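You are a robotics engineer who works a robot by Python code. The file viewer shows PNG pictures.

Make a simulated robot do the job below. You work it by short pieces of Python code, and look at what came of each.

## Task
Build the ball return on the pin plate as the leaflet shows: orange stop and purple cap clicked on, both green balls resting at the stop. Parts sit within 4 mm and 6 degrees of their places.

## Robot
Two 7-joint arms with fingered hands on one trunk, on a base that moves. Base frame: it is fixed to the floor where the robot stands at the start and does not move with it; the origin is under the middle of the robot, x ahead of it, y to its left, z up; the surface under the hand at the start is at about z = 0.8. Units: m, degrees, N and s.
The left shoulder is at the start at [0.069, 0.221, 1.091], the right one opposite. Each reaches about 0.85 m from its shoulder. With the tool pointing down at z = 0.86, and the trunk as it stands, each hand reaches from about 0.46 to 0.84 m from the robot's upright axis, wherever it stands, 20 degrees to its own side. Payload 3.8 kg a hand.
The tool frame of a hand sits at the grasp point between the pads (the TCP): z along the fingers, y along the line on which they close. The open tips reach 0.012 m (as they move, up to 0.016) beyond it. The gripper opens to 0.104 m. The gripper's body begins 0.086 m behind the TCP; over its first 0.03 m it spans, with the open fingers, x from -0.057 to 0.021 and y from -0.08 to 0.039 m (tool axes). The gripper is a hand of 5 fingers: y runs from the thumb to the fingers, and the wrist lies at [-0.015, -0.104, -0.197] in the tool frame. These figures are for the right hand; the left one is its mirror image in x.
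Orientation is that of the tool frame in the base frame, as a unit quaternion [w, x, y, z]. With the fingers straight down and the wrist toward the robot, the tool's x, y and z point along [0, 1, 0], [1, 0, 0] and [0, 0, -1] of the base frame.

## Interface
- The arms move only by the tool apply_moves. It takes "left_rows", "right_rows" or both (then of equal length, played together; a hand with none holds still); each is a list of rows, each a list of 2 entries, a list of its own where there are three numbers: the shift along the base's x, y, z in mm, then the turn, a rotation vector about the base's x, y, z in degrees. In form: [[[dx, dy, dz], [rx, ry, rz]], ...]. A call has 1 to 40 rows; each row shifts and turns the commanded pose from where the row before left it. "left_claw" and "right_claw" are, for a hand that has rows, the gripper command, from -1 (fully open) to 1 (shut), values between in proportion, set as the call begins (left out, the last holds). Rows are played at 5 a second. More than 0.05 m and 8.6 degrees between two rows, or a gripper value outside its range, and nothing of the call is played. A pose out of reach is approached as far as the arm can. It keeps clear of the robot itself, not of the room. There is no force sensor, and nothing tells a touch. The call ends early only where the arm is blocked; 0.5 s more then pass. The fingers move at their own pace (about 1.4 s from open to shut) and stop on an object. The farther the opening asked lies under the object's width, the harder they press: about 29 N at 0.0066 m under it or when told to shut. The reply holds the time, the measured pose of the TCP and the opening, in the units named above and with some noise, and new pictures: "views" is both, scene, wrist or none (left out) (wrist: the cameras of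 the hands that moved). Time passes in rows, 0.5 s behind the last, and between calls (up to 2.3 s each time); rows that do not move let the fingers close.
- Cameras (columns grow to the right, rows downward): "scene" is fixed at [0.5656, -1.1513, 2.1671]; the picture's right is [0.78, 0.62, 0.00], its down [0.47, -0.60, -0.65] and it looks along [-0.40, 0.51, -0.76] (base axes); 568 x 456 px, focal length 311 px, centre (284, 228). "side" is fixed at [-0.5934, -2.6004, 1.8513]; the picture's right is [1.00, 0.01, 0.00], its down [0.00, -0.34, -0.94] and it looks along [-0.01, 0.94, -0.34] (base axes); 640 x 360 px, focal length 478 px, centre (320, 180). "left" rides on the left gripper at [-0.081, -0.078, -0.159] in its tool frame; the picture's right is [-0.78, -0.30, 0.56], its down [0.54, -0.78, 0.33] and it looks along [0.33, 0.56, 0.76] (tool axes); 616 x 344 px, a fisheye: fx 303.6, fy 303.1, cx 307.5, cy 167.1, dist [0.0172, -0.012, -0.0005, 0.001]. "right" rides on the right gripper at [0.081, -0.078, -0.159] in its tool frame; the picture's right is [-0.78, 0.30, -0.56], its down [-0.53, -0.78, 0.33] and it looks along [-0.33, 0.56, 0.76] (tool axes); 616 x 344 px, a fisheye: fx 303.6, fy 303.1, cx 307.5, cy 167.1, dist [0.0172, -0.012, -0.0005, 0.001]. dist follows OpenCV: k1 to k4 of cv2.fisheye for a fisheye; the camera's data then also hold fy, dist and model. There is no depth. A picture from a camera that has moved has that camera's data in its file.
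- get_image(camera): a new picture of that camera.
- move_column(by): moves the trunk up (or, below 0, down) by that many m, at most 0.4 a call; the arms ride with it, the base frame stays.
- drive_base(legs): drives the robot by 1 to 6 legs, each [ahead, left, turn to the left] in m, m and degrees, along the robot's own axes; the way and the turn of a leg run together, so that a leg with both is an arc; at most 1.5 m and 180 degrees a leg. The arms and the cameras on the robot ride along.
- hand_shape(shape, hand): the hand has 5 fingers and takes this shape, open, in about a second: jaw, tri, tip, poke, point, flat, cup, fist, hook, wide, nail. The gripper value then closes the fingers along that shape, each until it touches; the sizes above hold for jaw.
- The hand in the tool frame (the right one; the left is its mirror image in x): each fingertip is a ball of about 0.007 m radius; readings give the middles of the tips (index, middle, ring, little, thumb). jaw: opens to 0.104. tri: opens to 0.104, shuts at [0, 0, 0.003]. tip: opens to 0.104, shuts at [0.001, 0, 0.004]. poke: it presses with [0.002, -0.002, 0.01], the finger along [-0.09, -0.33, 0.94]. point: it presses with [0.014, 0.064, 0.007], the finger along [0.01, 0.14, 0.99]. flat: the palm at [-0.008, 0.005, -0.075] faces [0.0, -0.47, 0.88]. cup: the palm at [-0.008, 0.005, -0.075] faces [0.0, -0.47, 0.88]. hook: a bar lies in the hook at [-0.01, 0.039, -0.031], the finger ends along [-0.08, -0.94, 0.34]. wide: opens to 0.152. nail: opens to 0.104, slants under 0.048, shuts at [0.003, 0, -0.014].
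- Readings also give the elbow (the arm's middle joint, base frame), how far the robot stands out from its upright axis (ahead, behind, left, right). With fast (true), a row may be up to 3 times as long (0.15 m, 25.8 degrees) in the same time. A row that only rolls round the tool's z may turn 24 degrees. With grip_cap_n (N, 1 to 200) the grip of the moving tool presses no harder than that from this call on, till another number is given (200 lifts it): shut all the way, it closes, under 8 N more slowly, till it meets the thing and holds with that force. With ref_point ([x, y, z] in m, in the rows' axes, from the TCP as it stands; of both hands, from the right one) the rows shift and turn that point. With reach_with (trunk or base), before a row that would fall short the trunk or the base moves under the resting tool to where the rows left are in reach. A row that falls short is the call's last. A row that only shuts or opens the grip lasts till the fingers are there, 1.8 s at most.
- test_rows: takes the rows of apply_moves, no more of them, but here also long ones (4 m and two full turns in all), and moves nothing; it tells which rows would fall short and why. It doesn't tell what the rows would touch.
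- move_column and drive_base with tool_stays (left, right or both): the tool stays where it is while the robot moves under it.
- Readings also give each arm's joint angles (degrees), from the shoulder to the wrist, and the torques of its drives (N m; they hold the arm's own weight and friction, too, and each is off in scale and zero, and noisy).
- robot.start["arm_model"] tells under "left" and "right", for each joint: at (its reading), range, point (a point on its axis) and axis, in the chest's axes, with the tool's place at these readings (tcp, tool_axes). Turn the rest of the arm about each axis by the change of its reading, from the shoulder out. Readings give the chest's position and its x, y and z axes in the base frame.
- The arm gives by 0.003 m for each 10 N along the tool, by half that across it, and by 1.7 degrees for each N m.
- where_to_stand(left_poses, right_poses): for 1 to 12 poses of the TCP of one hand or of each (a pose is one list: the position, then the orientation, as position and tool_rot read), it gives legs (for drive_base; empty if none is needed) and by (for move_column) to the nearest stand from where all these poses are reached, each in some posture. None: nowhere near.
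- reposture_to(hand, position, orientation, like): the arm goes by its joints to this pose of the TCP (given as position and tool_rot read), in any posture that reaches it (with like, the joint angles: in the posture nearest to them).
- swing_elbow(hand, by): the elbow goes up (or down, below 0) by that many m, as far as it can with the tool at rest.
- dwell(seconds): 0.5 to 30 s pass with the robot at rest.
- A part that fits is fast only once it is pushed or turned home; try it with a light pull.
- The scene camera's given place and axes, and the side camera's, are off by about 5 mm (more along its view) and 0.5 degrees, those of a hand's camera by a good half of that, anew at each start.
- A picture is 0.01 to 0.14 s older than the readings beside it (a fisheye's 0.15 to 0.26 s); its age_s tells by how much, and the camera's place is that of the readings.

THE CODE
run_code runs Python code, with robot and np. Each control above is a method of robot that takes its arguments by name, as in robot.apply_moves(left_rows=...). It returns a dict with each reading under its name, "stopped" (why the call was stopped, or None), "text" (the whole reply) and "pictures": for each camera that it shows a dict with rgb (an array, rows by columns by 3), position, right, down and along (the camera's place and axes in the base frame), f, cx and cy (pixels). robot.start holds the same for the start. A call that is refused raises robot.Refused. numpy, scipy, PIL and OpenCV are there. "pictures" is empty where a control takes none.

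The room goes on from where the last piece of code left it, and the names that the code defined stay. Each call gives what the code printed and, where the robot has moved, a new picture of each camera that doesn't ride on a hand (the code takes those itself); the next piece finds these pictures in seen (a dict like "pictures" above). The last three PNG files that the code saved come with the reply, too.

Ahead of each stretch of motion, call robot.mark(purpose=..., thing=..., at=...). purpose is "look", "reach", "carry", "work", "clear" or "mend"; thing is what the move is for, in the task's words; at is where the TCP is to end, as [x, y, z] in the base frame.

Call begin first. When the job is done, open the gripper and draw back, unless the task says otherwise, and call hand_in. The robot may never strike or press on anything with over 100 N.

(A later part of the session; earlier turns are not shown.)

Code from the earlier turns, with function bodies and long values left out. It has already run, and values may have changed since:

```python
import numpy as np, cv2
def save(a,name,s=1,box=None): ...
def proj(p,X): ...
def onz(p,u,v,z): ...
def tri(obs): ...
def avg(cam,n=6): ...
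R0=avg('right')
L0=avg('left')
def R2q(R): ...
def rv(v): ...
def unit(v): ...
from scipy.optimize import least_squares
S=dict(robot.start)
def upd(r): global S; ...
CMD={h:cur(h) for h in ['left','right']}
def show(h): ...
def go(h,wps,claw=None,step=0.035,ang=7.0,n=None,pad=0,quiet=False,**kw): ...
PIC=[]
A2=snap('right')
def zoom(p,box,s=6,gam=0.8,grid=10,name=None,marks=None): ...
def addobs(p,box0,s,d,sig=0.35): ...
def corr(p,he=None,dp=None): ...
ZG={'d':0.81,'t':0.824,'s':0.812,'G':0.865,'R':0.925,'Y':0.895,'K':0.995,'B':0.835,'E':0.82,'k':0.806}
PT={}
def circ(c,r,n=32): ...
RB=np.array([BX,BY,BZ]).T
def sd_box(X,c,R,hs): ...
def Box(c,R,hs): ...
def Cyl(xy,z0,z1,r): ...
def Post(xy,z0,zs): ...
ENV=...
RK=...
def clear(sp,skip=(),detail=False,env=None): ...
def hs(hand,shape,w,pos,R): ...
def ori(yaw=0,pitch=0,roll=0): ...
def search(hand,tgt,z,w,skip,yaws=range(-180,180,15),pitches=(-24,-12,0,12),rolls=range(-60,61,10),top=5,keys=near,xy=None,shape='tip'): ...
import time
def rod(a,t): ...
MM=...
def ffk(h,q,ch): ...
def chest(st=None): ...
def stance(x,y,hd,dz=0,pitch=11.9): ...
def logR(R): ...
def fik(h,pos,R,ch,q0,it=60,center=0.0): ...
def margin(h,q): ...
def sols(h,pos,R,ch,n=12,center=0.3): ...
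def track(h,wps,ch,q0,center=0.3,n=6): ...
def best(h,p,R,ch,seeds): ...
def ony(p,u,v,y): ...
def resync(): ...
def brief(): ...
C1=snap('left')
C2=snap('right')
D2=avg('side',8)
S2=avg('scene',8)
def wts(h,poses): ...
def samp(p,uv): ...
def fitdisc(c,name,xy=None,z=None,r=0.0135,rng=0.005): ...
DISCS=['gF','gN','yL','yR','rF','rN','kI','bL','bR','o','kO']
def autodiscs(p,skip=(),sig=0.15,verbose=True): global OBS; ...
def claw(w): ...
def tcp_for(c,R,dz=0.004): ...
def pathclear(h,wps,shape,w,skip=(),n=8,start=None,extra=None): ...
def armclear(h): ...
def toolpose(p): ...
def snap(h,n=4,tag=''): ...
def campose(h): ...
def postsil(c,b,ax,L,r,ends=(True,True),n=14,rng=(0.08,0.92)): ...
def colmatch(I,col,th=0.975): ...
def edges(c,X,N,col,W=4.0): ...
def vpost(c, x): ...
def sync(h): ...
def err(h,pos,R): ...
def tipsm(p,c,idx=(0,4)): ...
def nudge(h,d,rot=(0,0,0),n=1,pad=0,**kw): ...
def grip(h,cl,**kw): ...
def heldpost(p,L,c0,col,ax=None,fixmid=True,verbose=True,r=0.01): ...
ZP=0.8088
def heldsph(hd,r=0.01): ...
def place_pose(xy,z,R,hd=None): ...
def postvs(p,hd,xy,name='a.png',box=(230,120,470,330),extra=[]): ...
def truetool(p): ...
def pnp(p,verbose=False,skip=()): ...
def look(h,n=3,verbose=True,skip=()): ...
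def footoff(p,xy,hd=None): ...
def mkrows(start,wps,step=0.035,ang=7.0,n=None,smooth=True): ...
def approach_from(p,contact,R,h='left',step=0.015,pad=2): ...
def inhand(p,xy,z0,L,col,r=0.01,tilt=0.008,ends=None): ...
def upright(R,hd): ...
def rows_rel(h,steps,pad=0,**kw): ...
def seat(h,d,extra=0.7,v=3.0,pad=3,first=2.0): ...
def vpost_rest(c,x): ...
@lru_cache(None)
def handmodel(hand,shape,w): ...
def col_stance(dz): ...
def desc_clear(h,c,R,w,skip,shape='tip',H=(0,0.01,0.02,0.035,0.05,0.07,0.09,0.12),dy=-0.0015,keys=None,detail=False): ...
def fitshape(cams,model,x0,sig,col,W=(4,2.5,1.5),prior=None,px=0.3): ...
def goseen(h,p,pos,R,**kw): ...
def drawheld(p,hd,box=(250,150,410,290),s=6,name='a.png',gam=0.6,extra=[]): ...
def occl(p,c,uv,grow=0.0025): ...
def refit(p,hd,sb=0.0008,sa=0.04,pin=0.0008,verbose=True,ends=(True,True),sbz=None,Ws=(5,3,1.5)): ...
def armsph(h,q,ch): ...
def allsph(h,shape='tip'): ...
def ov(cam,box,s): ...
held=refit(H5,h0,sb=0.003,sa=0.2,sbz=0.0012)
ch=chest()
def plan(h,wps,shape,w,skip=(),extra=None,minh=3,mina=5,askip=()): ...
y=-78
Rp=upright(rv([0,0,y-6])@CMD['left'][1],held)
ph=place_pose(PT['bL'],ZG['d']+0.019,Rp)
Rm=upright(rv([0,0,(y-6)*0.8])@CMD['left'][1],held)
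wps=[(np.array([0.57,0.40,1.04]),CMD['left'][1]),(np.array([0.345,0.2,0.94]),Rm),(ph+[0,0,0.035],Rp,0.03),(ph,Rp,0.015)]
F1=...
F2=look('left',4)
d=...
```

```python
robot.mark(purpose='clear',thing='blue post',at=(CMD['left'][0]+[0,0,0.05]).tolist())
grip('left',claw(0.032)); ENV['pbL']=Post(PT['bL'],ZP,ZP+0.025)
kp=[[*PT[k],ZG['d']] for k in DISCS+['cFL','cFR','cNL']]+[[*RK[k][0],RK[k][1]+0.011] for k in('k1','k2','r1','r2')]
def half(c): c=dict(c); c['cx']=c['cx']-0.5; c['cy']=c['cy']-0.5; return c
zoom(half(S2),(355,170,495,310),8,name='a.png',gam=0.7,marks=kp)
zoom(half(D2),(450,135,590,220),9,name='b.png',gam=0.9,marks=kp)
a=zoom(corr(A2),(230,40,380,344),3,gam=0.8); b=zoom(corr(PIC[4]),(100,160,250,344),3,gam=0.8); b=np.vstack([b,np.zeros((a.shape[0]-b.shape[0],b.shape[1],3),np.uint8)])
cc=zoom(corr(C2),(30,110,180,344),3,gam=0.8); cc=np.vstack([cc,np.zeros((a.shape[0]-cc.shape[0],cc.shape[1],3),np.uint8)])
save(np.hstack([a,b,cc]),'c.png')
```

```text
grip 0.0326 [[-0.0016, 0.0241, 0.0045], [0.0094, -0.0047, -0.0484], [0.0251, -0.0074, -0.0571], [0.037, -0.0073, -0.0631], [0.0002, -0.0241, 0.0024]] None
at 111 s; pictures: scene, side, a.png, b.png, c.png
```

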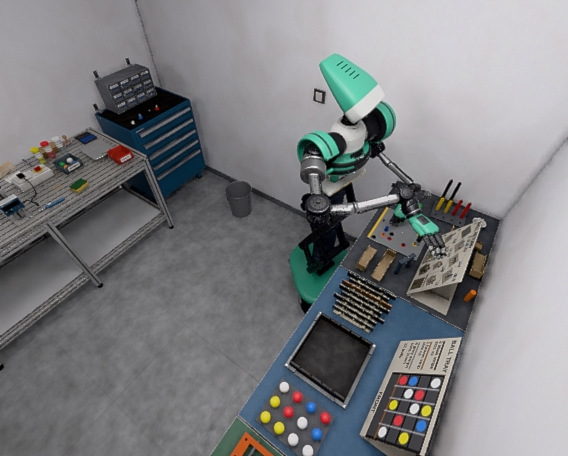

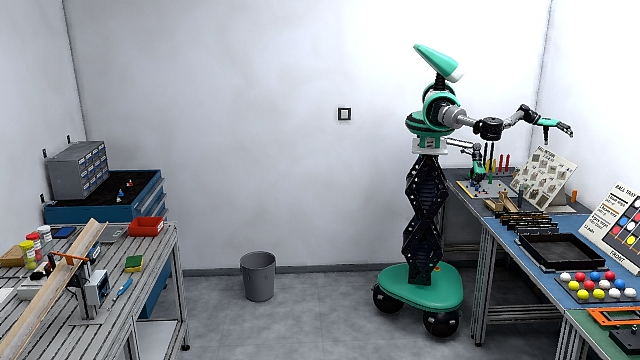

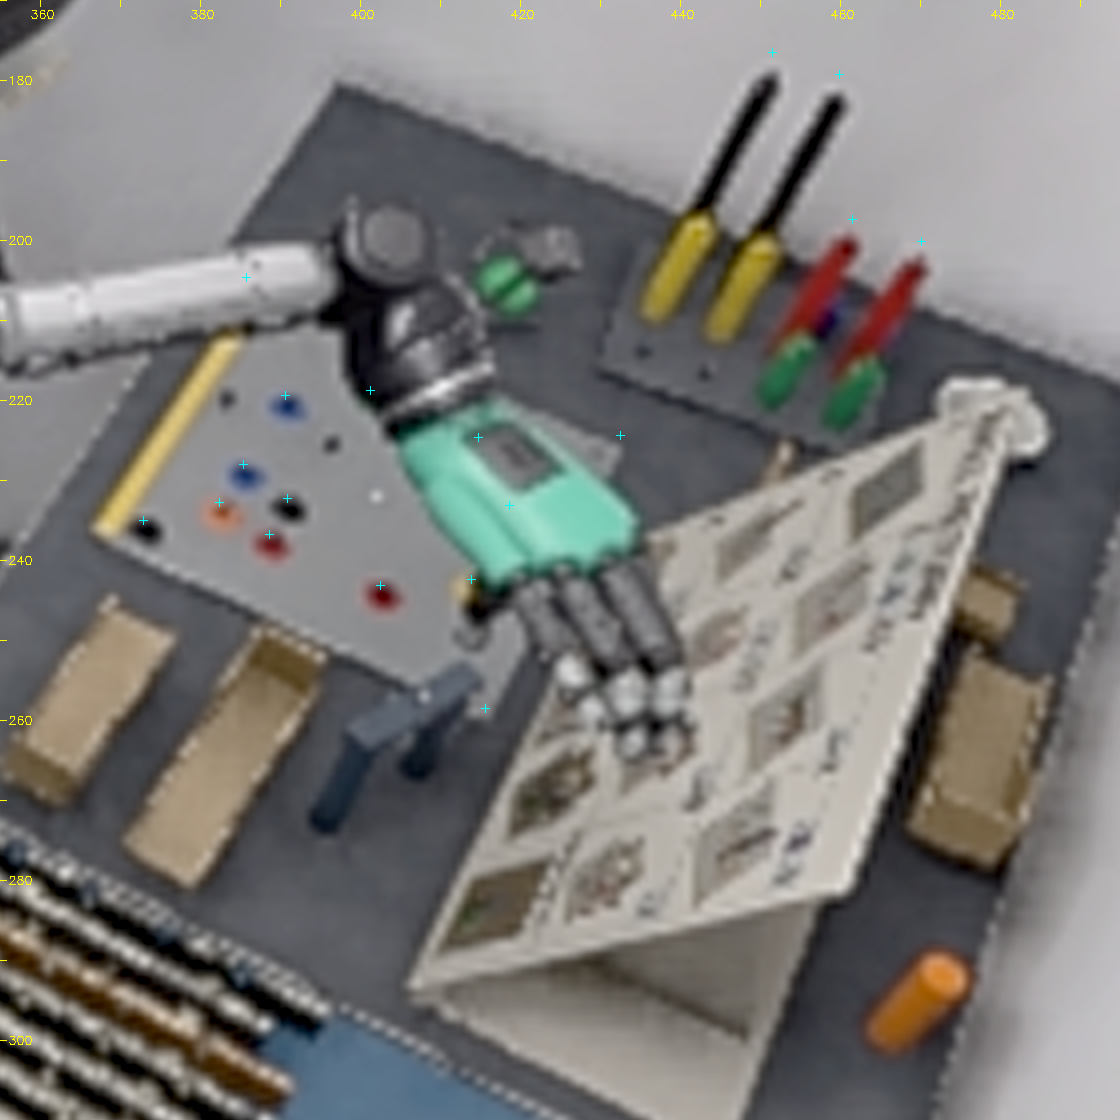

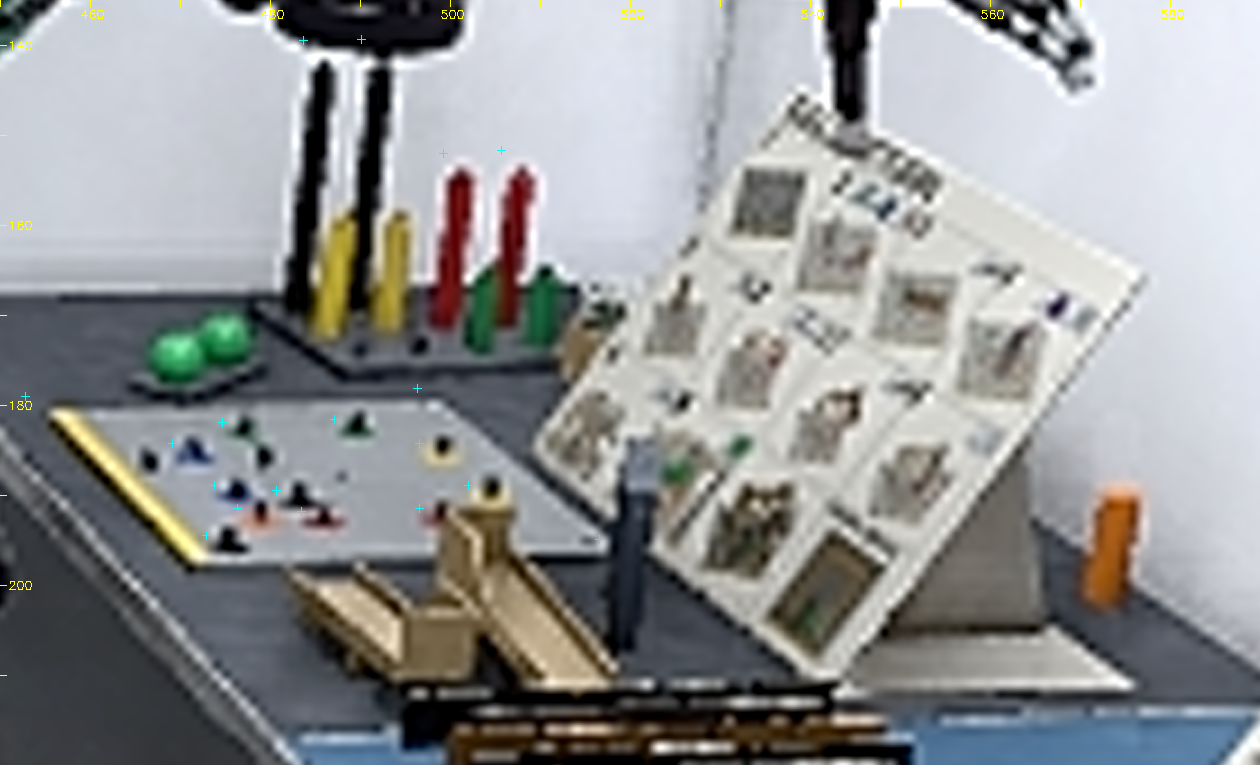

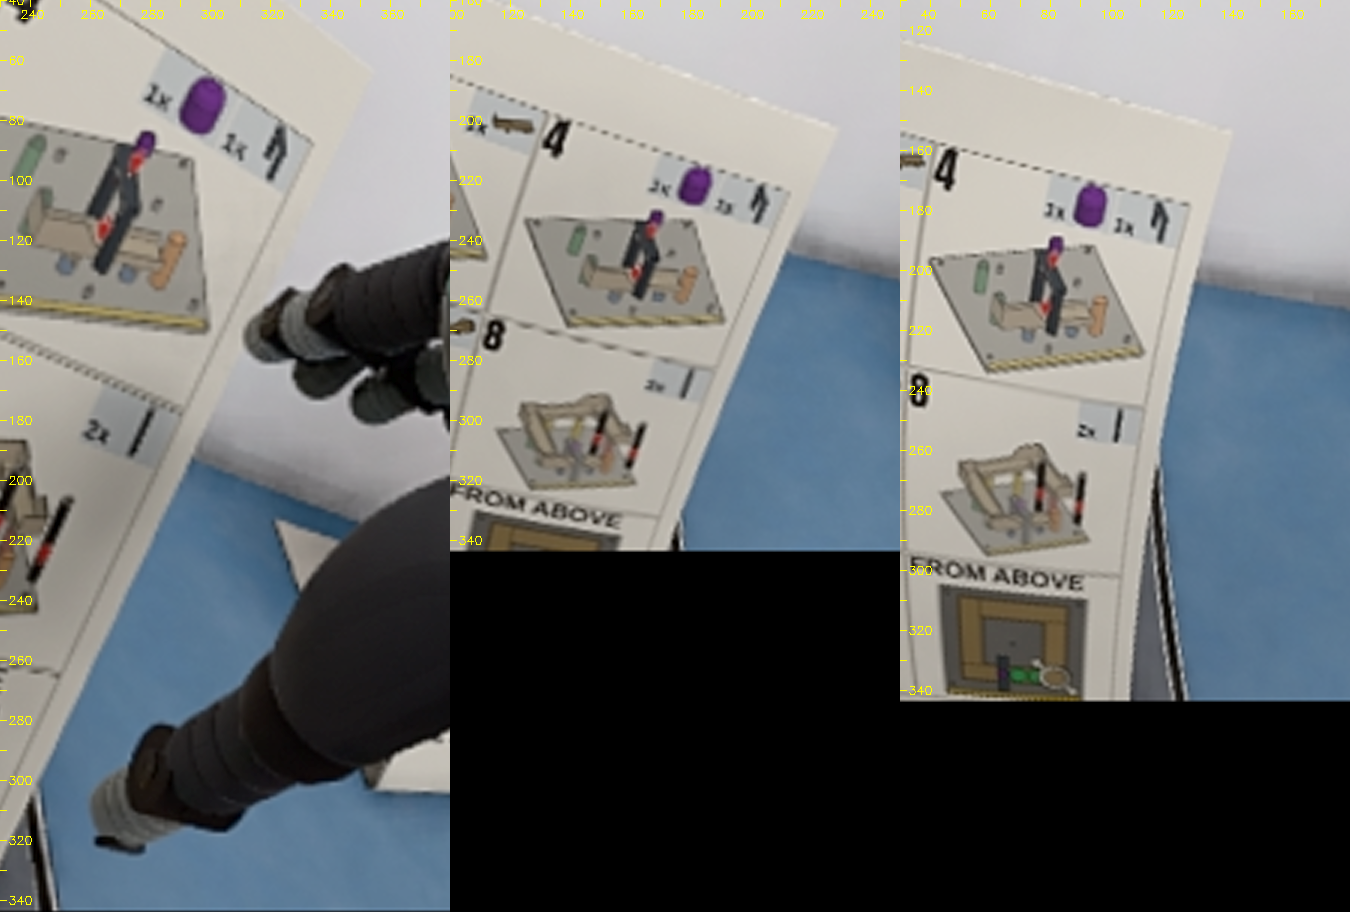

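```python
TRc=tri([(corr(A2),230+373/3,40+68/3),(corr(PIC[4]),100+387/3,160+127/3),(corr(C2),30+332/3,110+131/3)]); print('leaflet tr',TRc)
TLc=tri([(corr(C1),370+263/7,60+50/7),(corr(PIC[3]),440,12)]); print('tl',TLc)
BLc=tri([(corr(L0),440+285/4.5,10+325/4.5),(corr(R0),644/5.5,140+140/5.5),(corr(C1),370+846/7,60+832/7)]); print('bl',BLc)
def P3(k): return np.array([*PT[k],ZG['d']])
def top(k): return np.array([*RK[k][0],RK[k][1]+0.011])
sc=[(P3('bL'),289,407),(P3('bR'),247,476),(P3('o'),223,516),(P3('kI'),290,510),(P3('rN'),272,546),(P3('rF'),383,596),(P3('kO'),147,530),(P3('cFR'),488,722),(P3('cFL'),623,448),(top('k1'),772,75),(top('k2'),838,95),(top('r1'),850,237),(top('r2'),919,258),(TRc[0],850,893)]
sd=[(P3('gN'),245,434),(P3('gF'),357,431),(P3('yL'),442,455),(P3('bL'),194,457),(P3('bR'),237,498),(P3('o'),260,521),(P3('kI'),298,503),(P3('rN'),324,521),(P3('kO'),229,546),(P3('cFL'),440,400),(P3('cNL'),50,410),(top('k1'),323,62),(top('k2'),381,58),(top('r1'),462,168),(top('r2'),523,166),(TRc[0],1148,275),(BLc[0],530,447)]
FIX={}
def fixcam(name,cam,pts,o,s):
    X=np.array([p[0] for p in pts]); uv=np.array([[o[0]+p[1]/s,o[1]+p[2]/s] for p in pts]); c=half(cam)
    r=least_squares(lambda e:np.r_[((proj(corr(c,he=e,dp=0),X)-uv)/0.4).ravel(),e/[5,5,10,0.5,0.5,0.5]],np.zeros(6)); FIX[name]=r.x; print(name,r.x.round(2),np.abs(r.fun[:-6]*0.4).max().round(2)); return corr(c,he=r.x,dp=0)
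cS=fixcam('scene',S2,sc,(355,170),8); cD=fixcam('side',D2,sd,(450,135),9)
def fixed(name,n=6): return corr(half(avg(name,n)),he=FIX[name],dp=0)
T=lambda a,b:tri([(cS,355+a[0]/8,170+a[1]/8),(cD,450+b[0]/9,135+b[1]/9)])
print('stop top',T((943,972),(1122,490)),'bot',T((890,1030),(1105,603)))
print('br',T((408,995),(825,688)),'support foot',T((748,1037),(1046,628)),'base corner',onz(cD,450+1137/9,135+686/9,0.801).round(3))
print('bridge pin',T((425,692),(640,432)),'near foot',T((325,822),(622,645)))
print('rampC high end',onz(cS,355+265/8,170+630/8,0.85).round(3),onz(cS,355+325/8,170+655/8,0.85).round(3),'low',onz(cS,355+125/8,170+845/8,0.81).round(3),onz(cS,355+192/8,170+885/8,0.81).round(3))
```

```text
leaflet tr (array([ 0.7210087 , -0.18702897,  1.06325238]), [array([-1.6, -1.7]), array([0.8, 1.2]), array([0.6, 0.1])])
tl (array([0.67262479, 0.2382367 , 1.08485414]), [array([ 1.2, -0.1]), array([-1., -0.])])
bl (array([0.54149399, 0.22240384, 0.80167144]), [array([0.7, 0.1]), array([-0.1, -0. ]), array([-0.5, -0.1])])
scene [-8.64  1.33 -5.83  0.29  0.12 -0.2 ] 0.72
side [-2.42  3.89 -7.95  0.31 -0.27  0.18] 0.89
stop top (array([ 0.81124879, -0.0392457 ,  0.87299468]), [array([0. , 0.1]), array([-0., -0.])]) bot (array([ 0.81460809, -0.03430433,  0.79471712]), [array([0.2, 0.5]), array([-0.4, -0.2])])
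br (array([ 0.5707294 , -0.19911515,  0.80405065]), [array([-0.2, -0.4]), array([0.4, 0.2])]) support foot (array([ 0.74629931, -0.09961746,  0.80399293]), [array([0.1, 0.3]), array([-0.2, -0.1])]) base corner [ 0.763 -0.185  0.801]
bridge pin (array([ 0.48954316, -0.08013907,  0.92395698]), [array([-0.3, -0.7]), array([0.6, 0.4])]) near foot (array([ 0.47868354, -0.11343447,  0.79783124]), [array([0.1, 0.3]), array([-0.2, -0.1])])
rampC high end [ 0.384 -0.039  0.85 ] [ 0.425 -0.033  0.85 ] low [ 0.386 -0.217  0.81 ] [ 0.433 -0.217  0.81 ]
at 111 s; pictures: none, as the robot has not moved
```

```python
LO=np.array([0.691,0.230,1.064]); LU=unit([0.0315,-0.419,0]); LV=unit(np.array([0.5415,0.2215,0.802])-LO); LV=unit(LV-(LV@LU)*LU); LN=np.cross(LU,LV); LN*=np.sign(LN[2]); RL=np.array([LU,LV,LN]).T
ENV['leaflet']=Box(LO+0.211*LU+0.151*LV-0.002*LN,RL,[0.213,0.153,0.003])
ENV['leafbase']=Box([0.654,0.019,0.801],RB,[0.096,0.211,0.002])
ENV['support']=Box([0.712,0.022,0.9],RB@rv([0,-15,0]),[0.003,0.125,0.103])
STOP=np.array([0.812,-0.039]); ENV['stop']=Cyl(STOP,0.8,0.873,0.013)
ENV['bridge']=Box([0.489,-0.076,0.86],rv([0,0,-12]),[0.012,0.053,0.065])
def gstance(x,y,hd,dz):
    pitch=max(0.15,np.interp(dz,[-0.175,0,0.13,0.21,0.25],[21,11.9,3.5,0.87,0.2])); Rz=rv([0,0,hd])
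    return np.array([x,y,0])+Rz@[-0.0272+0.283*np.sin(np.radians(pitch)),0,1.099+dz*1.03],Rz@rv([0,pitch,0])
keysS=['wallB','leaflet','support','leafbase','bench','rampB','sign']; envS={k:ENV[k] for k in keysS}
cand={}
for h in ('right','left'):
    res=[]
    for y in range(0,181,10):
        for pi_ in (-20,-10,0,10):
            for r_ in range(-90,91,10):
                R=ori(y,pi_,r_); pos=tcp_for([*STOP,0.857],R)
                v=clear(hs(h,'tip',0.038,pos,R),env=envS)
                if v>0.004: res.append((v,y,pi_,r_,pos,R,pos+R@[0.015 if h=='left' else -0.015,-0.104,-0.197]))
    cand[h]=res; print(h,len(res))
    for a in sorted(res,key=lambda a:a[6][0]-1.5*min(a[0],0.02))[:14]: print('  ',a[1:4],round(a[0]*1000,1),'wrist',a[6].round(3),list(clear(hs(h,'tip',0.038,a[4],a[5]),env=envS,detail=2)))
```

```text
right 52
   (120, 0, -50) 5.9 wrist [ 0.739 -0.201  0.998] ['support', 'leaflet']
   (120, 10, -50) 10.1 wrist [ 0.75  -0.221  0.977] ['support', 'leaflet']
   (120, 0, -40) 14.8 wrist [ 0.762 -0.188  1.021] ['leaflet', 'support']
   (120, 10, -40) 21.2 wrist [ 0.775 -0.211  1.   ] ['support', 'wallB']
   (130, -10, -40) 11.6 wrist [ 0.769 -0.171  1.036] ['support', 'leaflet']
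   (130, 0, -50) 8.4 wrist [ 0.768 -0.211  0.998] ['support', 'wallB']
   (130, 10, -60) 4.2 wrist [ 0.763 -0.24   0.951] ['support', 'wallB']
   (140, -20, -40) 6.8 wrist [ 0.768 -0.156  1.046] ['support', 'leaflet']
   (130, -10, -30) 20.0 wrist [ 0.791 -0.15   1.054] ['leaflet', 'support']
   (130, 0, -40) 17.9 wrist [ 0.789 -0.194  1.021] ['support', 'wallB']
   (140, -20, -30) 13.8 wrist [ 0.783 -0.129  1.063] ['support', 'leaflet']
   (130, 10, -50) 13.6 wrist [ 0.783 -0.229  0.977] ['support', 'wallB']
   (140, -10, -50) 6.8 wrist [ 0.779 -0.2    1.014] ['support', 'wallB']
   (120, 0, -30) 13.0 wrist [ 0.788 -0.173  1.039] ['leaflet', 'support']
left 9
   (160, -20, -50) 9.1 wrist [ 0.81  -0.212  1.003] ['support', 'wallB']
   (160, -20, -40) 7.8 wrist [ 0.809 -0.188  1.028] ['support', 'wallB']
   (160, -20, -60) 10.4 wrist [ 0.814 -0.233  0.975] ['support', 'leafbase']
   (160, -20, -30) 7.0 wrist [ 0.811 -0.16   1.049] ['support', 'wallB']
   (160, -20, -70) 10.8 wrist [ 0.82  -0.248  0.944] ['bench', 'support']
   (160, -10, -60) 8.7 wrist [ 0.832 -0.239  0.961] ['wallB', 'support']
   (160, -10, -70) 8.3 wrist [ 0.833 -0.253  0.929] ['support', 'wallB']
   (160, -10, -50) 6.1 wrist [ 0.833 -0.221  0.991] ['wallB', 'support']
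   (160, -10, -80) 4.7 wrist [ 0.836 -0.261  0.895] ['bench', 'wallB']
at 111 s; pictures: none, as the robot has not moved
```

```python
res=[]
for zc in (0.85,0.86):
  for y in range(-30,21,5):
    for pi_ in (-20,-10,0,10,20):
        for r_ in range(40,96,5):
            R=ori(y,pi_,r_); pos=tcp_for([*STOP,zc],R)
            v=clear(hs('right','tip',0.036,pos,R),env=envS)
            res.append((v,y,pi_,r_,pos,R,pos+R@[-0.015,-0.104,-0.197],zc))
for a in sorted(res,key=lambda a:-a[0])[:14]: print('  ',a[7],a[1:4],'wrist',a[6].round(3),{k:float(v) for k,v in clear(hs('right','tip',0.036,a[4],a[5]),env=envS,detail=4).items()})
sdR=[[82,47,-81,110,-157,79,-100],[60,40,-30,40,30,-90,90],[40,44,14,36,44,-62,-21],[60,60,-60,40,100,-60,0],[60,30,-60,40,-100,-60,0],[80,30,-60,40,0,-80,-100]]
for name,R,z in (('A',ori(120,10,-45),0.857),('B',ori(0,0,80),0.86),('C',ori(-5,0,75),0.86)):
    pos=tcp_for([*STOP,z],R)
    for stn in [(0,0.0,0,0),(0,0.03,20,0),(0,0.03,20,-0.1),(0,0.05,35,0.0),(0,0.05,35,-0.1),(0,0.06,50,0),(0,0.06,50,0.1),(0,0.06,65,0)]:
        ch=gstance(*stn); sh=ch[0]+ch[1]@[0.0397,-0.2213,0]; d=np.linalg.norm(pos+R@[-0.015,-0.104,-0.197]-sh)
        q=best('right',pos,R,ch,sdR) if d<0.63 else None
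        print(name,stn,round(d,3),None if q is None else (q.round(),clear(armsph('right',q,ch),detail=2)))
```

```text
0.86 (-10, -20, 75) wrist [ 0.694 -0.219  0.931] {'wallB': 5.4, 'leaflet': 6.1, 'bench': 8.8, 'support': 33.0}
   0.86 (-10, -10, 80) wrist [ 0.68  -0.219  0.898] {'leaflet': 5.4, 'wallB': 7.0, 'bench': 7.7, 'leafbase': 24.5}
   0.86 (-5, 0, 85) wrist [ 0.691 -0.231  0.863] {'wallB': 4.9, 'bench': 7.9, 'leaflet': 10.9, 'leafbase': 16.4}
   0.86 (-5, 10, 85) wrist [ 0.692 -0.231  0.844] {'leaflet': 4.8, 'leafbase': 4.9, 'bench': 5.9, 'wallB': 7.2}
   0.85 (0, 10, 75) wrist [ 0.703 -0.237  0.869] {'wallB': 4.6, 'leaflet': 4.8, 'bench': 13.8, 'leafbase': 23.0}
   0.86 (-5, 0, 80) wrist [ 0.691 -0.23   0.88 ] {'leaflet': 4.4, 'wallB': 4.8, 'bench': 12.7, 'leafbase': 25.6}
   0.85 (-5, 0, 75) wrist [ 0.691 -0.227  0.888] {'leaflet': 4.2, 'wallB': 4.6, 'bench': 7.8, 'support': 24.8}
   0.85 (0, 10, 80) wrist [ 0.706 -0.24   0.852] {'wallB': 4.1, 'bench': 8.9, 'leafbase': 10.0, 'leaflet': 13.1}
   0.86 (0, 10, 80) wrist [ 0.706 -0.24   0.862] {'wallB': 4.1, 'leaflet': 8.2, 'bench': 18.9, 'leafbase': 19.9}
   0.86 (-10, -20, 80) wrist [ 0.688 -0.221  0.914] {'bench': 4.1, 'wallB': 6.8, 'leaflet': 8.8, 'leafbase': 26.3}
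   0.85 (-10, -20, 70) wrist [ 0.7   -0.216  0.937] {'bench': 3.8, 'wallB': 4.1, 'leaflet': 7.1, 'support': 33.1}
   0.86 (0, 10, 85) wrist [ 0.709 -0.241  0.844] {'wallB': 3.7, 'bench': 5.9, 'leafbase': 6.7, 'leaflet': 19.1}
   0.86 (-5, -10, 80) wrist [ 0.696 -0.23   0.898] {'wallB': 3.2, 'bench': 7.7, 'leaflet': 16.3, 'leafbase': 28.7}
   0.86 (-10, -10, 75) wrist [ 0.683 -0.217  0.915] {'leaflet': 3.1, 'wallB': 6.2, 'bench': 12.7, 'support': 28.1}
A (0, 0.0, 0, 0) 0.7 None
A (0, 0.03, 20, 0) 0.632 None
A (0, 0.03, 20, -0.1) 0.603 (array([  93.,   44.,  -51.,   40.,  120.,  -78., -124.]), {'leaflet': np.float64(11.1), 'rampC': np.float64(20.1)})
A (0, 0.05, 35, 0.0) 0.6 (array([  55.,   55.,   -9.,   42.,  106.,  -82., -132.]), {'leaflet': np.float64(-1.1), 'bridge': np.float64(25.9)})
A (0, 0.05, 35, -0.1) 0.576 (array([  61.,   66.,  -12.,   56.,  115.,  -83., -119.]), {'rampC': np.float64(-12.0), 'leaflet': np.float64(8.1)})
A (0, 0.06, 50, 0) 0.588 (array([  16.,   61.,   39.,   49.,  102.,  -89., -132.]), {'leaflet': np.float64(-10.1), 'bridge': np.float64(-9.3)})
A (0, 0.06, 50, 0.1) 0.627 None
A (0, 0.06, 65, 0) 0.595 (array([ 146.,  120., -108.,   45.,  124.,  -87., -140.]), {'leaflet': np.float64(-12.2), 'bridge': np.float64(8.3)})
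B (0, 0.0, 0, 0) 0.672 None
B (0, 0.03, 20, 0) 0.61 (array([ 59.,  28.,   2.,  34., 101., -56.,  -7.]), {'leaflet': np.float64(10.0), 'rampC': np.float64(17.1)})
B (0, 0.03, 20, -0.1) 0.562 (array([ 56.,  40.,  -7.,  62., 103., -50.,  19.]), {'strips': np.float64(-63.5), 'bench': np.float64(-43.5)})
B (0, 0.05, 35, 0.0) 0.584 (array([ 33.,  41.,  24.,  52., 104., -58.,   0.]), {'rampC': np.float64(-20.0), 'rampD': np.float64(-2.7)})
B (0, 0.05, 35, -0.1) 0.54 (array([ 28.,  50.,  27.,  71., 106., -55.,  19.]), {'strips': np.float64(-66.4), 'rampC': np.float64(-58.2)})
B (0, 0.06, 50, 0) 0.577 (array([  8.,  44.,  53.,  56., 109., -63.,  -0.]), {'rampC': np.float64(-24.2), 'leaflet': np.float64(-2.1)})
B (0, 0.06, 50, 0.1) 0.632 None
B (0, 0.06, 65, 0) 0.588 (array([ -7.,  42.,  84.,  50., 104., -73.,  -3.]), {'leaflet': np.float64(-19.0), 'rampC': np.float64(-16.3)})
C (0, 0.0, 0, 0) 0.651 None
C (0, 0.03, 20, 0) 0.587 (array([ 51.,  32.,  -6.,  50., 100., -45.,   5.]), {'rampD': np.float64(-4.6), 'rampC': np.float64(-1.2)})
C (0, 0.03, 20, -0.1) 0.54 (array([ 55.,  48., -17.,  71., 102., -39.,  29.]), {'strips': np.float64(-64.6), 'bench': np.float64(-31.6)})
C (0, 0.05, 35, 0.0) 0.559 (array([ 26.,  40.,  26.,  63.,  96., -51.,   9.]), {'rampD': np.float64(-26.8), 'rampC': np.float64(-26.5)})
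C (0, 0.05, 35, -0.1) 0.517 (array([ 23.,  50.,  29.,  79.,  96., -51.,  28.]), {'strips': np.float64(-70.9), 'bench': np.float64(-62.2)})
C (0, 0.06, 50, 0) 0.551 (array([  5.,  40.,  56.,  67.,  98., -58.,   7.]), {'rampC': np.float64(-36.8), 'rampD': np.float64(-23.5)})
C (0, 0.06, 50, 0.1) 0.606 (array([  36.,   74.,  -88.,   38., -118.,  -54.,  -54.]), {'leaflet': np.float64(2.3), 'bench': np.float64(53.3)})
C (0, 0.06, 65, 0) 0.562 (array([-10.,  37.,  83.,  62., 100., -65.,   3.]), {'rampC': np.float64(-32.1), 'leaflet': np.float64(-16.7)})
at 111 s; pictures: none, as the robot has not moved
```

```python
def nullwalk(h,pos,R,ch,q0,step=8,n=45):
    out=[q0]; m=MM[h]
    for sg in (1,-1):
        q=q0.copy(); prev=None
        for i in range(n):
            p,r,P,A=ffk(h,q,ch); J=np.vstack([np.cross(A,p-P).T,A.T]); v=np.linalg.svd(J)[2][-1]
            if prev is None: v=v*sg*np.sign(v[np.abs(v).argmax()])
            elif v@prev<0: v=-v
            prev=v; q2,ok=fik(h,pos,R,ch,np.clip(q+v*step,m['rng'][:,0]+1,m['rng'][:,1]-1),it=8)
            if not ok or np.abs(q2-q).max()<step*0.15: break
            q=q2; out.append(q)
    return out
envA={k:ENV[k] for k in ['leaflet','bench','rampC','rampD','bridge','strips','sign','support','wallB']}
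def legclear(x,y,hd):
    o=[]
    for a in (60,-60,180):
        c=np.array([x,y])+0.222*np.array([np.cos(np.radians(hd+a)),np.sin(np.radians(hd+a))])
        o.append(sd_box(np.array([[*c,0.1]]),np.array([0.28,-0.272,0.1]),RB,np.array([0.022,0.06,0.5]))[0]-0.108)
    return min(o)
print('start',legclear(0,0,0),'now',legclear(0.009,0.011,-10.3))
grasps=[(120,10,-40,.857),(120,10,-45,.857),(115,10,-45,.857),(115,15,-45,.857),(110,15,-40,.857),(120,0,-40,.857),(115,5,-40,.857),(-10,-20,75,.862),(-10,-10,80,.862),(-5,0,83,.862),(-7,-10,78,.862)]
out=[]; t0=time.time()
for g in grasps:
    R=ori(*g[:3]); pos=tcp_for([*STOP,g[3]],R); hc=clear(hs('right','tip',0.035,pos,R),env=envS); row=[]
    for stn in [(0,0.04,20,0),(0,0.04,20,-0.1),(0,0.05,28,0),(0,0.05,28,-0.08),(0,0.07,40,0.0),(0,0.07,40,-0.08)]:
        ch=gstance(*stn); sh=ch[0]+ch[1]@[0.0397,-0.2213,0]; d=np.linalg.norm(pos+R@[-0.015,-0.104,-0.197]-sh)
        if d>0.615: continue
        q,ok=fik('right',pos,R,ch,np.array([60,50,-60,45,120 if g[0]>50 else 140,-70,-100 if g[0]>50 else 0.]))
        if not ok: q=best('right',pos,R,ch,sdR)
        if q is None: continue
        qs=nullwalk('right',pos,R,ch,q,step=14,n=14); cl=[clear(armsph('right',q,ch),env=envA) for q in qs]; i=int(np.argmax(cl))
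        row.append((stn[2:],round(d,3),round(cl[i]*1000),qs[i].round().astype(int).tolist()))
    print(g,'hand',round(hc*1000,1)); [print('    ',r) for r in row]
print([round(legclear(*s[:3]),3) for s in [(0,0.04,20,0),(0,0.05,28,0),(0,0.07,40,0.0)]],time.time()-t0)
```

```text
start 0.03618437640755755 now 0.06246299069466542
(120, 10, -40, 0.857) hand 21.2
     ((28, -0.08), np.float64(0.603), 5, [104, 60, -87, 40, 148, -77, -129])
     ((40, 0.0), np.float64(0.607), -4, [79, 73, -75, 36, 153, -78, -141])
     ((40, -0.08), np.float64(0.59), 2, [104, 82, -88, 48, 150, -79, -131])
(120, 10, -45, 0.857) hand 15.5
     ((20, -0.1), np.float64(0.604), 12, [107, 48, -88, 39, 150, -73, -131])
     ((28, 0), np.float64(0.614), 3, [89, 53, -88, 30, 158, -73, -145])
     ((28, -0.08), np.float64(0.591), 12, [101, 64, -84, 48, 149, -71, -132])
     ((40, 0.0), np.float64(0.598), 4, [66, 77, -62, 43, 155, -73, -144])
     ((40, -0.08), np.float64(0.579), 8, [93, 86, -78, 54, 153, -74, -135])
(115, 10, -45, 0.857) hand 14.5
     ((20, -0.1), np.float64(0.588), 9, [101, 53, -77, 49, 140, -66, -123])
     ((28, 0), np.float64(0.599), 4, [83, 59, -76, 43, 150, -64, -138])
     ((28, -0.08), np.float64(0.575), 9, [86, 67, -61, 56, 136, -66, -123])
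     ((40, 0.0), np.float64(0.582), 2, [47, 80, -41, 53, 151, -65, -139])
     ((40, -0.08), np.float64(0.563), 5, [152, 90, -139, 62, 153, -66, -131])
(115, 15, -45, 0.857) hand 16.1
     ((20, -0.1), np.float64(0.594), 18, [99, 52, -75, 46, 144, -68, -124])
     ((28, 0), np.float64(0.607), 11, [82, 57, -75, 37, 154, -68, -139])
     ((28, -0.08), np.float64(0.582), 18, [97, 67, -82, 53, 153, -66, -129])
     ((40, 0.0), np.float64(0.592), 10, [54, 78, -50, 47, 158, -68, -141])
     ((40, -0.08), np.float64(0.571), 13, [33, 87, -18, 58, 155, -69, -131])
(110, 15, -40, 0.857) hand 9.6
     ((20, -0.1), np.float64(0.591), 11, [106, 53, -87, 48, 149, -64, -119])
     ((28, 0), np.float64(0.602), 5, [88, 59, -87, 41, 159, -63, -133])
     ((28, -0.08), np.float64(0.578), 11, [100, 68, -83, 55, 149, -63, -121])
     ((40, 0.0), np.float64(0.586), 4, [55, 80, -51, 51, 155, -65, -134])
     ((40, -0.08), np.float64(0.566), 6, [72, 89, -59, 60, 154, -66, -124])
(120, 0, -40, 0.857) hand 14.8
     ((20, -0.1), np.float64(0.601), -14, [112, 47, -92, 41, 140, -73, -126])
     ((28, 0), np.float64(0.605), -18, [91, 55, -83, 38, 139, -69, -136])
     ((28, -0.08), np.float64(0.586), -13, [108, 63, -89, 51, 138, -71, -126])
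     ((40, 0.0), np.float64(0.586), -18, [73, 79, -66, 51, 141, -69, -137])
     ((40, -0.08), np.float64(0.571), -16, [118, 86, -100, 58, 140, -73, -128])
(115, 5, -40, 0.857) hand 9.8
     ((20, -0.1), np.float64(0.595), -6, [106, 50, -80, 45, 134, -70, -119])
     ((28, 0), np.float64(0.601), -11, [83, 57, -70, 42, 135, -67, -130])
     ((28, -0.08), np.float64(0.58), -6, [99, 65, -77, 54, 135, -68, -120])
     ((40, 0.0), np.float64(0.582), -12, [47, 77, -32, 53, 134, -69, -130])
     ((40, -0.08), np.float64(0.566), -9, [115, 88, -98, 60, 143, -69, -125])
(-10, -20, 75, 0.862) hand 5.3
     ((20, 0), np.float64(0.58), 1, [83, 55, -88, 54, 161, -27, 16])
     ((20, -0.1), np.float64(0.539), -1, [120, 65, -118, 71, 163, -24, 28])
     ((28, 0), np.float64(0.562), 2, [74, 70, -79, 62, 163, -27, 14])
     ((28, -0.08), np.float64(0.529), -1, [122, 79, -122, 75, 163, -25, 24])
     ((40, 0.0), np.float64(0.548), 2, [-15, 80, 11, 68, 163, -30, 11])
     ((40, -0.08), np.float64(0.52), -1, [93, 101, -92, 78, 163, -30, 20])
(-10, -10, 80, 0.862) hand 4.4
     ((20, 0), np.float64(0.576), 7, [66, 54, -64, 56, 163, -24, -2])
     ((20, -0.1), np.float64(0.529), 2, [95, 69, -88, 75, 163, -18, 13])
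     ((28, 0), np.float64(0.559), 7, [46, 66, -44, 64, 163, -24, -2])
     ((28, -0.08), np.float64(0.521), 3, [60, 80, -53, 78, 163, -20, 9])
     ((40, 0.0), np.float64(0.546), 6, [-9, 70, 14, 69, 163, -29, -3])
     ((40, -0.08), np.float64(0.513), 4, [-45, 74, 52, 80, 163, -26, 7])
(-5, 0, 83, 0.862) hand 5.0
     ((20, 0), np.float64(0.598), 19, [61, 46, -49, 44, 163, -37, -19])
     ((20, -0.1), np.float64(0.547), -5, [72, 63, -57, 68, 163, -26, -4])
     ((28, 0), np.float64(0.581), 20, [43, 57, -31, 53, 163, -36, -18])
     ((28, -0.08), np.float64(0.541), 4, [42, 70, -27, 71, 163, -29, -7])
     ((40, 0.0), np.float64(0.569), 15, [4, 62, 10, 59, 162, -40, -18])
     ((40, -0.08), np.float64(0.533), 5, [-17, 69, 34, 73, 163, -35, -7])
(-7, -10, 78, 0.862) hand 4.6
     ((20, 0), np.float64(0.585), 15, [70, 53, -68, 51, 162, -30, -2])
     ((20, -0.1), np.float64(0.54), 10, [98, 67, -91, 71, 163, -23, 13])
     ((28, 0), np.float64(0.568), 15, [53, 66, -51, 60, 163, -29, -2])
     ((28, -0.08), np.float64(0.532), 11, [71, 79, -65, 74, 163, -25, 9])
     ((40, 0.0), np.float64(0.555), 13, [-5, 72, 9, 65, 163, -33, -4])
     ((40, -0.08), np.float64(0.523), 12, [135, 104, -127, 77, 162, -31, 7])
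[np.float64(0.031), np.float64(0.052), np.float64(0.105)] 5.722296476364136
at 111 s; pictures: none, as the robot has not moved
```

```python
Lp=(np.array([0.585,0.37,1.10]),ori(-5,25,0))
p0,R0_=CMD['left']
wps=[(p0+[0,0,0.06],R0_,0.025),(np.array([0.38,0.26,1.0]),ori(-50,5,0)),Lp]
ok=plan('left',wps,'tip',0.032,skip=['pbL'])
qL=track('left',wps,chest(),S['left_joint angles'])[-1][0]; qR=np.array(S['right_joint angles'])
for stn in [(0.005,0.03,8,0.24),(-0.003,0.055,26,0.24),(-0.003,0.055,26,0.1),(-0.003,0.055,26,0),(-0.003,0.055,26,-0.08)]:
    ch=gstance(*stn); qL,o1=fik('left',*Lp,ch,qL); qR,o2=fik('right',*CMD['right'],ch,qR)
    w=[clear(armsph('left',q,ch),detail=1) for q in nullwalk('left',*Lp,ch,qL,step=15,n=8)]
    print(stn,qL.round(),o1,clear(armsph('left',qL,ch),detail=1),'worst',min(w,key=lambda d:list(d.values())[0]),'| R',qR.round(),o2,clear(armsph('right',qR,ch),detail=1))
```

```text
hand {'plate': 11.4, 'bench': 20.4, 'pgN': 25.3, 'pbR': 27.7, 'pgF': 89.9}
   [-21.  49.  -8. 115.  69. -67. -48.] True {'wallL': 58.1, 'pgN': 182.3}
   [-31.  33.  25. 126.  67. -69. -40.] True {'wallL': 83.5, 'k1': 229.4}
   [ -2.  32.  24. 109.  39. -54.  -5.] True {'wallL': 117.4, 'k1': 215.0}
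17 every row is in reach 
(0.005, 0.03, 8, 0.24) [ 24.  26.  -7.  96.  34. -54.  -4.] True {'wallL': np.float64(108.8)} worst {'wallL': np.float64(4.6)} | R [  79.   78.  -76.  126. -154.   82.  -97.] True {'bridge': np.float64(398.2)}
(-0.003, 0.055, 26, 0.24) [ 42.   8. -26.  75.  32. -49.  -8.] True {'wallL': np.float64(122.7)} worst {'wallL': np.float64(35.1)} | R [  77.  114.  -77.  137. -151.   73.  -93.] True {'bridge': np.float64(397.9)}
(-0.003, 0.055, 26, 0.1) [ 57.   8. -23.  87.  31. -69.  -1.] True {'wallL': np.float64(102.3)} worst {'wallL': np.float64(6.2)} | R [  86.  113.  -51.  132. -127.   86. -114.] True {'rampD': np.float64(319.3)}
(-0.003, 0.055, 26, 0) [ 74.   6. -20.  90.  32. -83.   3.] True {'wallL': np.float64(89.6)} worst {'wallL': np.float64(-6.6)} | R [  89.  102.  -25.  121. -121.  102. -129.] True {'rampD': np.float64(210.2)}
(-0.003, 0.055, 26, -0.08) [ 91.   3. -18.  85.  34. -91.   5.] True {'ball2': np.float64(73.1)} worst {'wallL': np.float64(-1.9)} | R [ 169.   83. -106.  107. -128.  114. -143.] False {'rampD': np.float64(123.2)}
at 111 s; pictures: scene, side
```

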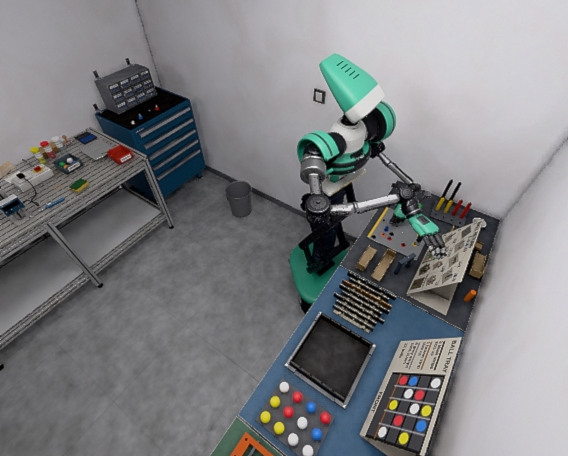

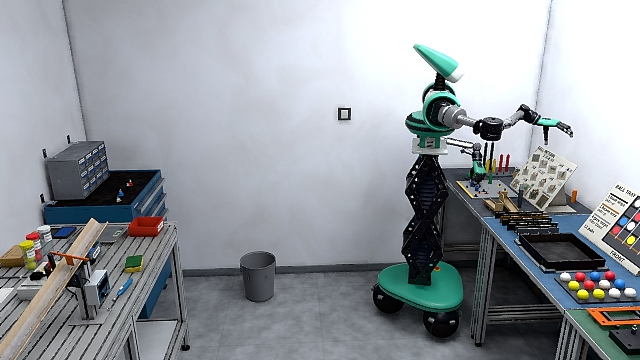

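```python
def go2(wl,wr,lc=None,rc=None,step=0.04,ang=8,pad=0,**kw):
    rl=mkrows(CMD['left'],wl,step,ang); rr=mkrows(CMD['right'],wr,step,ang); n=max(len(rl),len(rr))+pad; Z=[[0,0,0],[0,0,0]]
    a=dict(left_rows=rl+[Z]*(n-len(rl)),right_rows=rr+[Z]*(n-len(rr)))
    if lc is not None: a['left_claw']=lc
    if rc is not None: a['right_claw']=rc
    r=upd(robot.apply_moves(**a,**kw)); CMD['left']=(np.array(wl[-1][0],float),wl[-1][1]); CMD['right']=(np.array(wr[-1][0],float),wr[-1][1])
    if r['stopped']: print('STOPPED',r['stopped']); sync('left'); sync('right')
    show('left'); show('right'); return r
Rp0=(np.array([0.58,-0.25,1.01]),ori(45,18,-18))
okr=plan('right',[Rp0],'jaw',0.1)
qR=track('right',[Rp0],chest(),S['right_joint angles'])[-1][0]
for stn in [(0.005,0.03,8,0.24),(-0.003,0.055,26,0.24),(-0.003,0.055,26,0.1),(-0.003,0.055,26,0),(-0.003,0.055,26,-0.08)]:
    ch=gstance(*stn); qR,o2=fik('right',*Rp0,ch,qR); print(stn,qR.round(),o2,clear(armsph('right',qR,ch),detail=1)); okr&=bool(o2)
if ok and okr:
    robot.mark(purpose='reach',thing='orange stop',at=[0.812,-0.039,0.858])
    upd(robot.hand_shape(shape='tip',hand='right'))
    go2(wps,[Rp0],rc=claw(0.036),pad=3)
    J1=look('left'); J2=snap('right')
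    save(np.vstack([J1['rgb'],J2['rgb']]),'a.png',1.8)
```

```text
hand {'leaflet': 61.6, 'support': 122.4, 'strips': 149.4, 'bridge': 170.3, 'sign': 244.0}
   [  90.   43. -124.   81. -140.   -2. -146.] True {'bridge': 269.7, 'strips': 283.3}
12 every row is in reach 
(0.005, 0.03, 8, 0.24) [  86.   77. -116.   99. -142.    4. -152.] True {'bridge': np.float64(269.0)}
(-0.003, 0.055, 26, 0.24) [  80.  107. -114.  106. -154.   -2. -145.] True {'bridge': np.float64(269.7)}
(-0.003, 0.055, 26, 0.1) [  39.  129.  -66.  119. -148.  -10. -128.] True {'bridge': np.float64(270.6)}
(-0.003, 0.055, 26, 0) [  47.  146.  -59.  121. -163.  -21.  -97.] False {'rampD': np.float64(210.2)}
(-0.003, 0.055, 26, -0.08) [  48.  146.  -55.  107. -163.  -39.  -97.] False {'rampD': np.float64(128.3)}
at 111 s; pictures: scene, side
```

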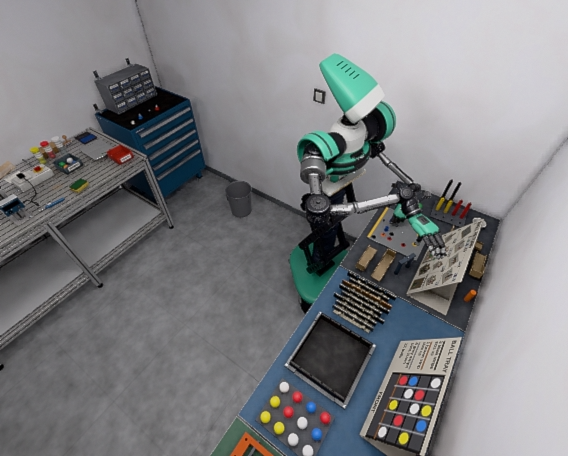

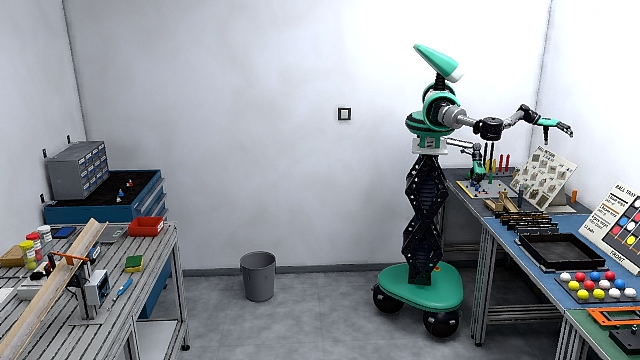

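```python
Rp0=(np.array([0.575,-0.245,1.03]),rv([0,0,6])@CMD['right'][1])
okr=plan('right',[Rp0],'jaw',0.1)
qR=track('right',[Rp0],chest(),S['right_joint angles'],center=0)[-1][0]
for stn in [(0.005,0.03,8,0.24),(-0.003,0.055,26,0.24),(-0.003,0.055,26,0.1),(-0.003,0.055,26,0),(-0.003,0.055,26,-0.08)]:
    ch=gstance(*stn); qR,o2=fik('right',*Rp0,ch,qR); print(stn,qR.round(),o2,clear(armsph('right',qR,ch),detail=1)); okr&=bool(o2)
if ok and okr:
    robot.mark(purpose='reach',thing='orange stop',at=[0.812,-0.039,0.858])
    upd(robot.hand_shape(shape='tip',hand='right'))
    go2(wps,[Rp0],rc=claw(0.036),pad=3)
    J1=look('left'); J2=snap('right')
    save(np.vstack([J1['rgb'],J2['rgb']]),'a.png',1.8)
```

```text
hand {'leaflet': 91.2, 'bridge': 123.5, 'strips': 160.5, 'support': 166.1, 'rampC': 209.7}
   [ 105.   21. -146.   95. -163.   56.  -45.] False {'bridge': 218.0, 'rampC': 261.6}
8 every row is in reach 
(0.005, 0.03, 8, 0.24) [ 111.   53. -146.  111. -163.   65.  -57.] False {'bridge': np.float64(222.5)}
(-0.003, 0.055, 26, 0.24) [ 133.  115. -146.  119. -163.   58. -107.] False {'bridge': np.float64(258.2)}
(-0.003, 0.055, 26, 0.1) [ 114.  120. -113.  138. -163.   67. -104.] True {'bridge': np.float64(208.6)}
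(-0.003, 0.055, 26, 0) [ 121.  123.  -89.  142. -140.   76. -119.] True {'strips': np.float64(172.5)}
(-0.003, 0.055, 26, -0.08) [ 127.  117.  -72.  137. -126.   87. -127.] True {'strips': np.float64(87.9)}
at 111 s; pictures: scene, side
```

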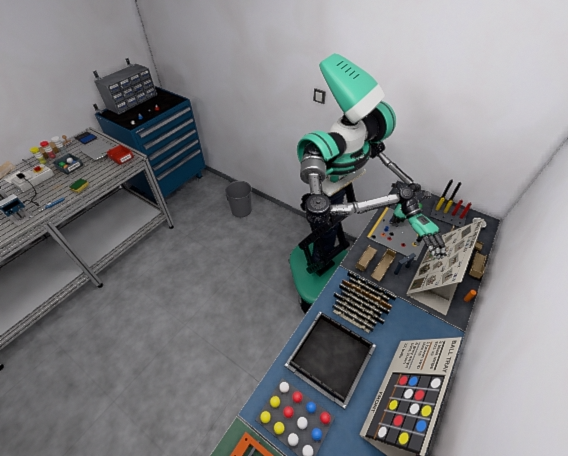

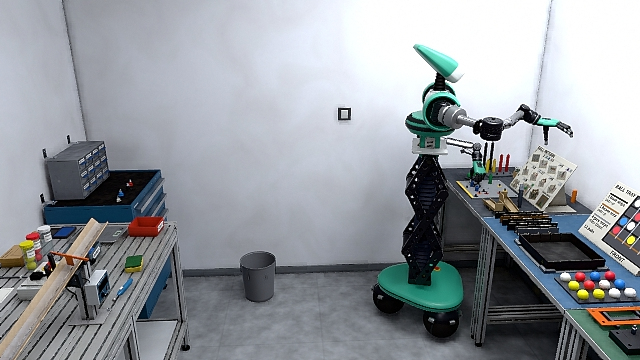

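```python
def jpath(h,q0,q1,ch,shape,w,skip=(),n=20):
    worst={}; dev=0; p0=ffk(h,np.array(q0,float),ch)[0]; p1=ffk(h,np.array(q1,float),ch)[0]; zmin=9
    for t in np.linspace(0,1,n):
        q=np.array(q0)*(1-t)+np.array(q1)*t; p,R,_,_=ffk(h,q,ch); zmin=min(zmin,p[2])
        u=np.clip((p-p0)@(p1-p0)/max((p1-p0)@(p1-p0),1e-9),0,1); dev=max(dev,np.linalg.norm(p-p0-u*(p1-p0)))
        for k,v in clear(np.vstack([armsph(h,q,ch),hs(h,shape,w,p,R)]),skip,detail=3).items(): worst[k]=min(worst.get(k,1e9),float(v))
    return dict(sorted(worst.items(),key=lambda kv:kv[1])[:3]),round(dev,3),round(zmin,3)
for pos,o in [((0.56,-0.22,1.04),(100,15,-35)),((0.58,-0.25,1.04),(105,15,-42)),((0.56,-0.2,1.06),(90,15,-35))]:
    Rp0=(np.array(pos),ori(*o)); ch=chest()
    q1,ok1=fik('right',*Rp0,ch,np.array([70,50,-80,70,-20,50,50.]))
    print(pos,o,q1.round(),ok1,jpath('right',S['right_joint angles'],q1,ch,'tip',0.1)); qR=q1
    for stn in [(0.005,0.03,8,0.24),(-0.003,0.055,26,0.24),(-0.003,0.055,26,0.1),(-0.003,0.055,26,-0.08)]:
        ch=gstance(*stn); qR,o2=fik('right',*Rp0,ch,qR); print('   ',stn,qR.round(),o2,clear(armsph('right',qR,ch),detail=1))
```

```text
(0.56, -0.22, 1.04) (100, 15, -35) [ 71.  40. -89.  61. -30.  54.  50.] True ({'bridge': 95.1, 'leaflet': 118.0, 'support': 153.5}, np.float64(0.026), np.float64(1.039))
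    (0.005, 0.03, 8, 0.24) [ 65.  74. -86.  82. -24.  47.  47.] True {'signsup': np.float64(287.3)}
    (-0.003, 0.055, 26, 0.24) [ 56. 101. -91.  90.  -1.  48.  28.] True {'leaflet': np.float64(286.1)}
    (-0.003, 0.055, 26, 0.1) [ 61. 118. -73. 102. -10.  54.  49.] True {'signsup': np.float64(286.2)}
    (-0.003, 0.055, 26, -0.08) [ 65. 134. -49.  99.  -3.  72.  65.] True {'rampD': np.float64(128.3)}
(0.58, -0.25, 1.04) (105, 15, -42) [ 69.  35. -84.  46. -28.  64.  37.] True ({'bridge': 106.0, 'leaflet': 113.1, 'support': 155.3}, np.float64(0.038), np.float64(1.036))
    (0.005, 0.03, 8, 0.24) [ 60.  71. -80.  72. -19.  55.  35.] True {'signsup': np.float64(265.4)}
    (-0.003, 0.055, 26, 0.24) [ 46.  98. -85.  79.   7.  57.  16.] True {'signsup': np.float64(272.7)}
    (-0.003, 0.055, 26, 0.1) [ 51. 116. -70.  92.   1.  61.  33.] True {'signsup': np.float64(266.0)}
    (-0.003, 0.055, 26, -0.08) [ 55. 135. -52.  91.   8.  76.  48.] True {'rampD': np.float64(128.3)}
(0.56, -0.2, 1.06) (90, 15, -35) [ 74.  46. -93.  76. -33.  36.  62.] True ({'bridge': 110.8, 'leaflet': 128.4, 'support': 146.8}, np.float64(0.037), np.float64(1.06))
    (0.005, 0.03, 8, 0.24) [ 70.  78. -91.  95. -28.  31.  59.] True {'leaflet': np.float64(299.1)}
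    (-0.003, 0.055, 26, 0.24) [ 66. 107. -97. 103.  -5.  32.  37.] True {'leaflet': np.float64(298.9)}
    (-0.003, 0.055, 26, 0.1) [ 64. 123. -72. 112. -15.  41.  61.] True {'leaflet': np.float64(298.7)}
    (-0.003, 0.055, 26, -0.08) [ 68. 138. -46. 107.  -6.  61.  77.] True {'rampD': np.float64(128.3)}
at 111 s; pictures: none, as the robot has not moved
```

```python
def leg_to(x,y,hd):
    x0,y0,h0=S['robot x, y, heading']; T=np.radians(hd-h0); d=rv([0,0,-h0-(hd-h0)/2])@[x-x0,y-y0,0]; k=1 if abs(T)<1e-4 else (T/2)/np.sin(T/2)
    return [float(d[0]*k),float(d[1]*k),float(hd-h0)]
robot.mark(purpose='clear',thing='blue post',at=Lp[0].tolist())
go('left',wps,step=0.04,ang=8,pad=2); J1=look('left')
robot.mark(purpose='reach',thing='orange stop',at=[0.812,-0.039,0.858])
upd(robot.hand_shape(shape='tip',hand='right'))
Rp0=(np.array([0.56,-0.22,1.04]),ori(100,15,-35))
r=upd(robot.reposture_to(hand='right',position=Rp0[0].tolist(),orientation=R2q(Rp0[1]).tolist(),like=[71,40,-89,61,-30,54,50])); CMD['right']=Rp0; show('right')
J2=snap('right')
save(np.vstack([J1['rgb'],J2['rgb']]),'a.png',1.8)
```

```text
left t 114.7 pos [0.5855 0.3707 1.1009] err mm [0.5 0.7 0.9] rot err [-0.  -0.  -0.1] w 0.0326 q [2.3, 22.9, 27.7, 109.2, 36.1, -59.8, -13.3] elbow [0.1188, 0.3462, 1.0912] tq [8.04, 7.0, 3.5, 7.59, 0.16, 1.21, 0.02] stopped None
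   pnp ['yL'] [ 0.13 -0.09 -0.15 -0.01  0.04 -0.03] res 0.19
right t 119.0 pos [ 0.5609 -0.2203  1.0404] err mm [ 0.9 -0.3  0.4] rot err [-0.   0.1  0.1] w 0.1038 q [70.2, 40.5, -87.2, 61.0, -32.4, 54.3, 50.9] elbow [0.1744, -0.4132, 1.2729] tq [18.62, -0.24, 6.39, 0.64, 1.04, 0.4, -0.3] stopped None
at 119 s; pictures: scene, side, a.png
```

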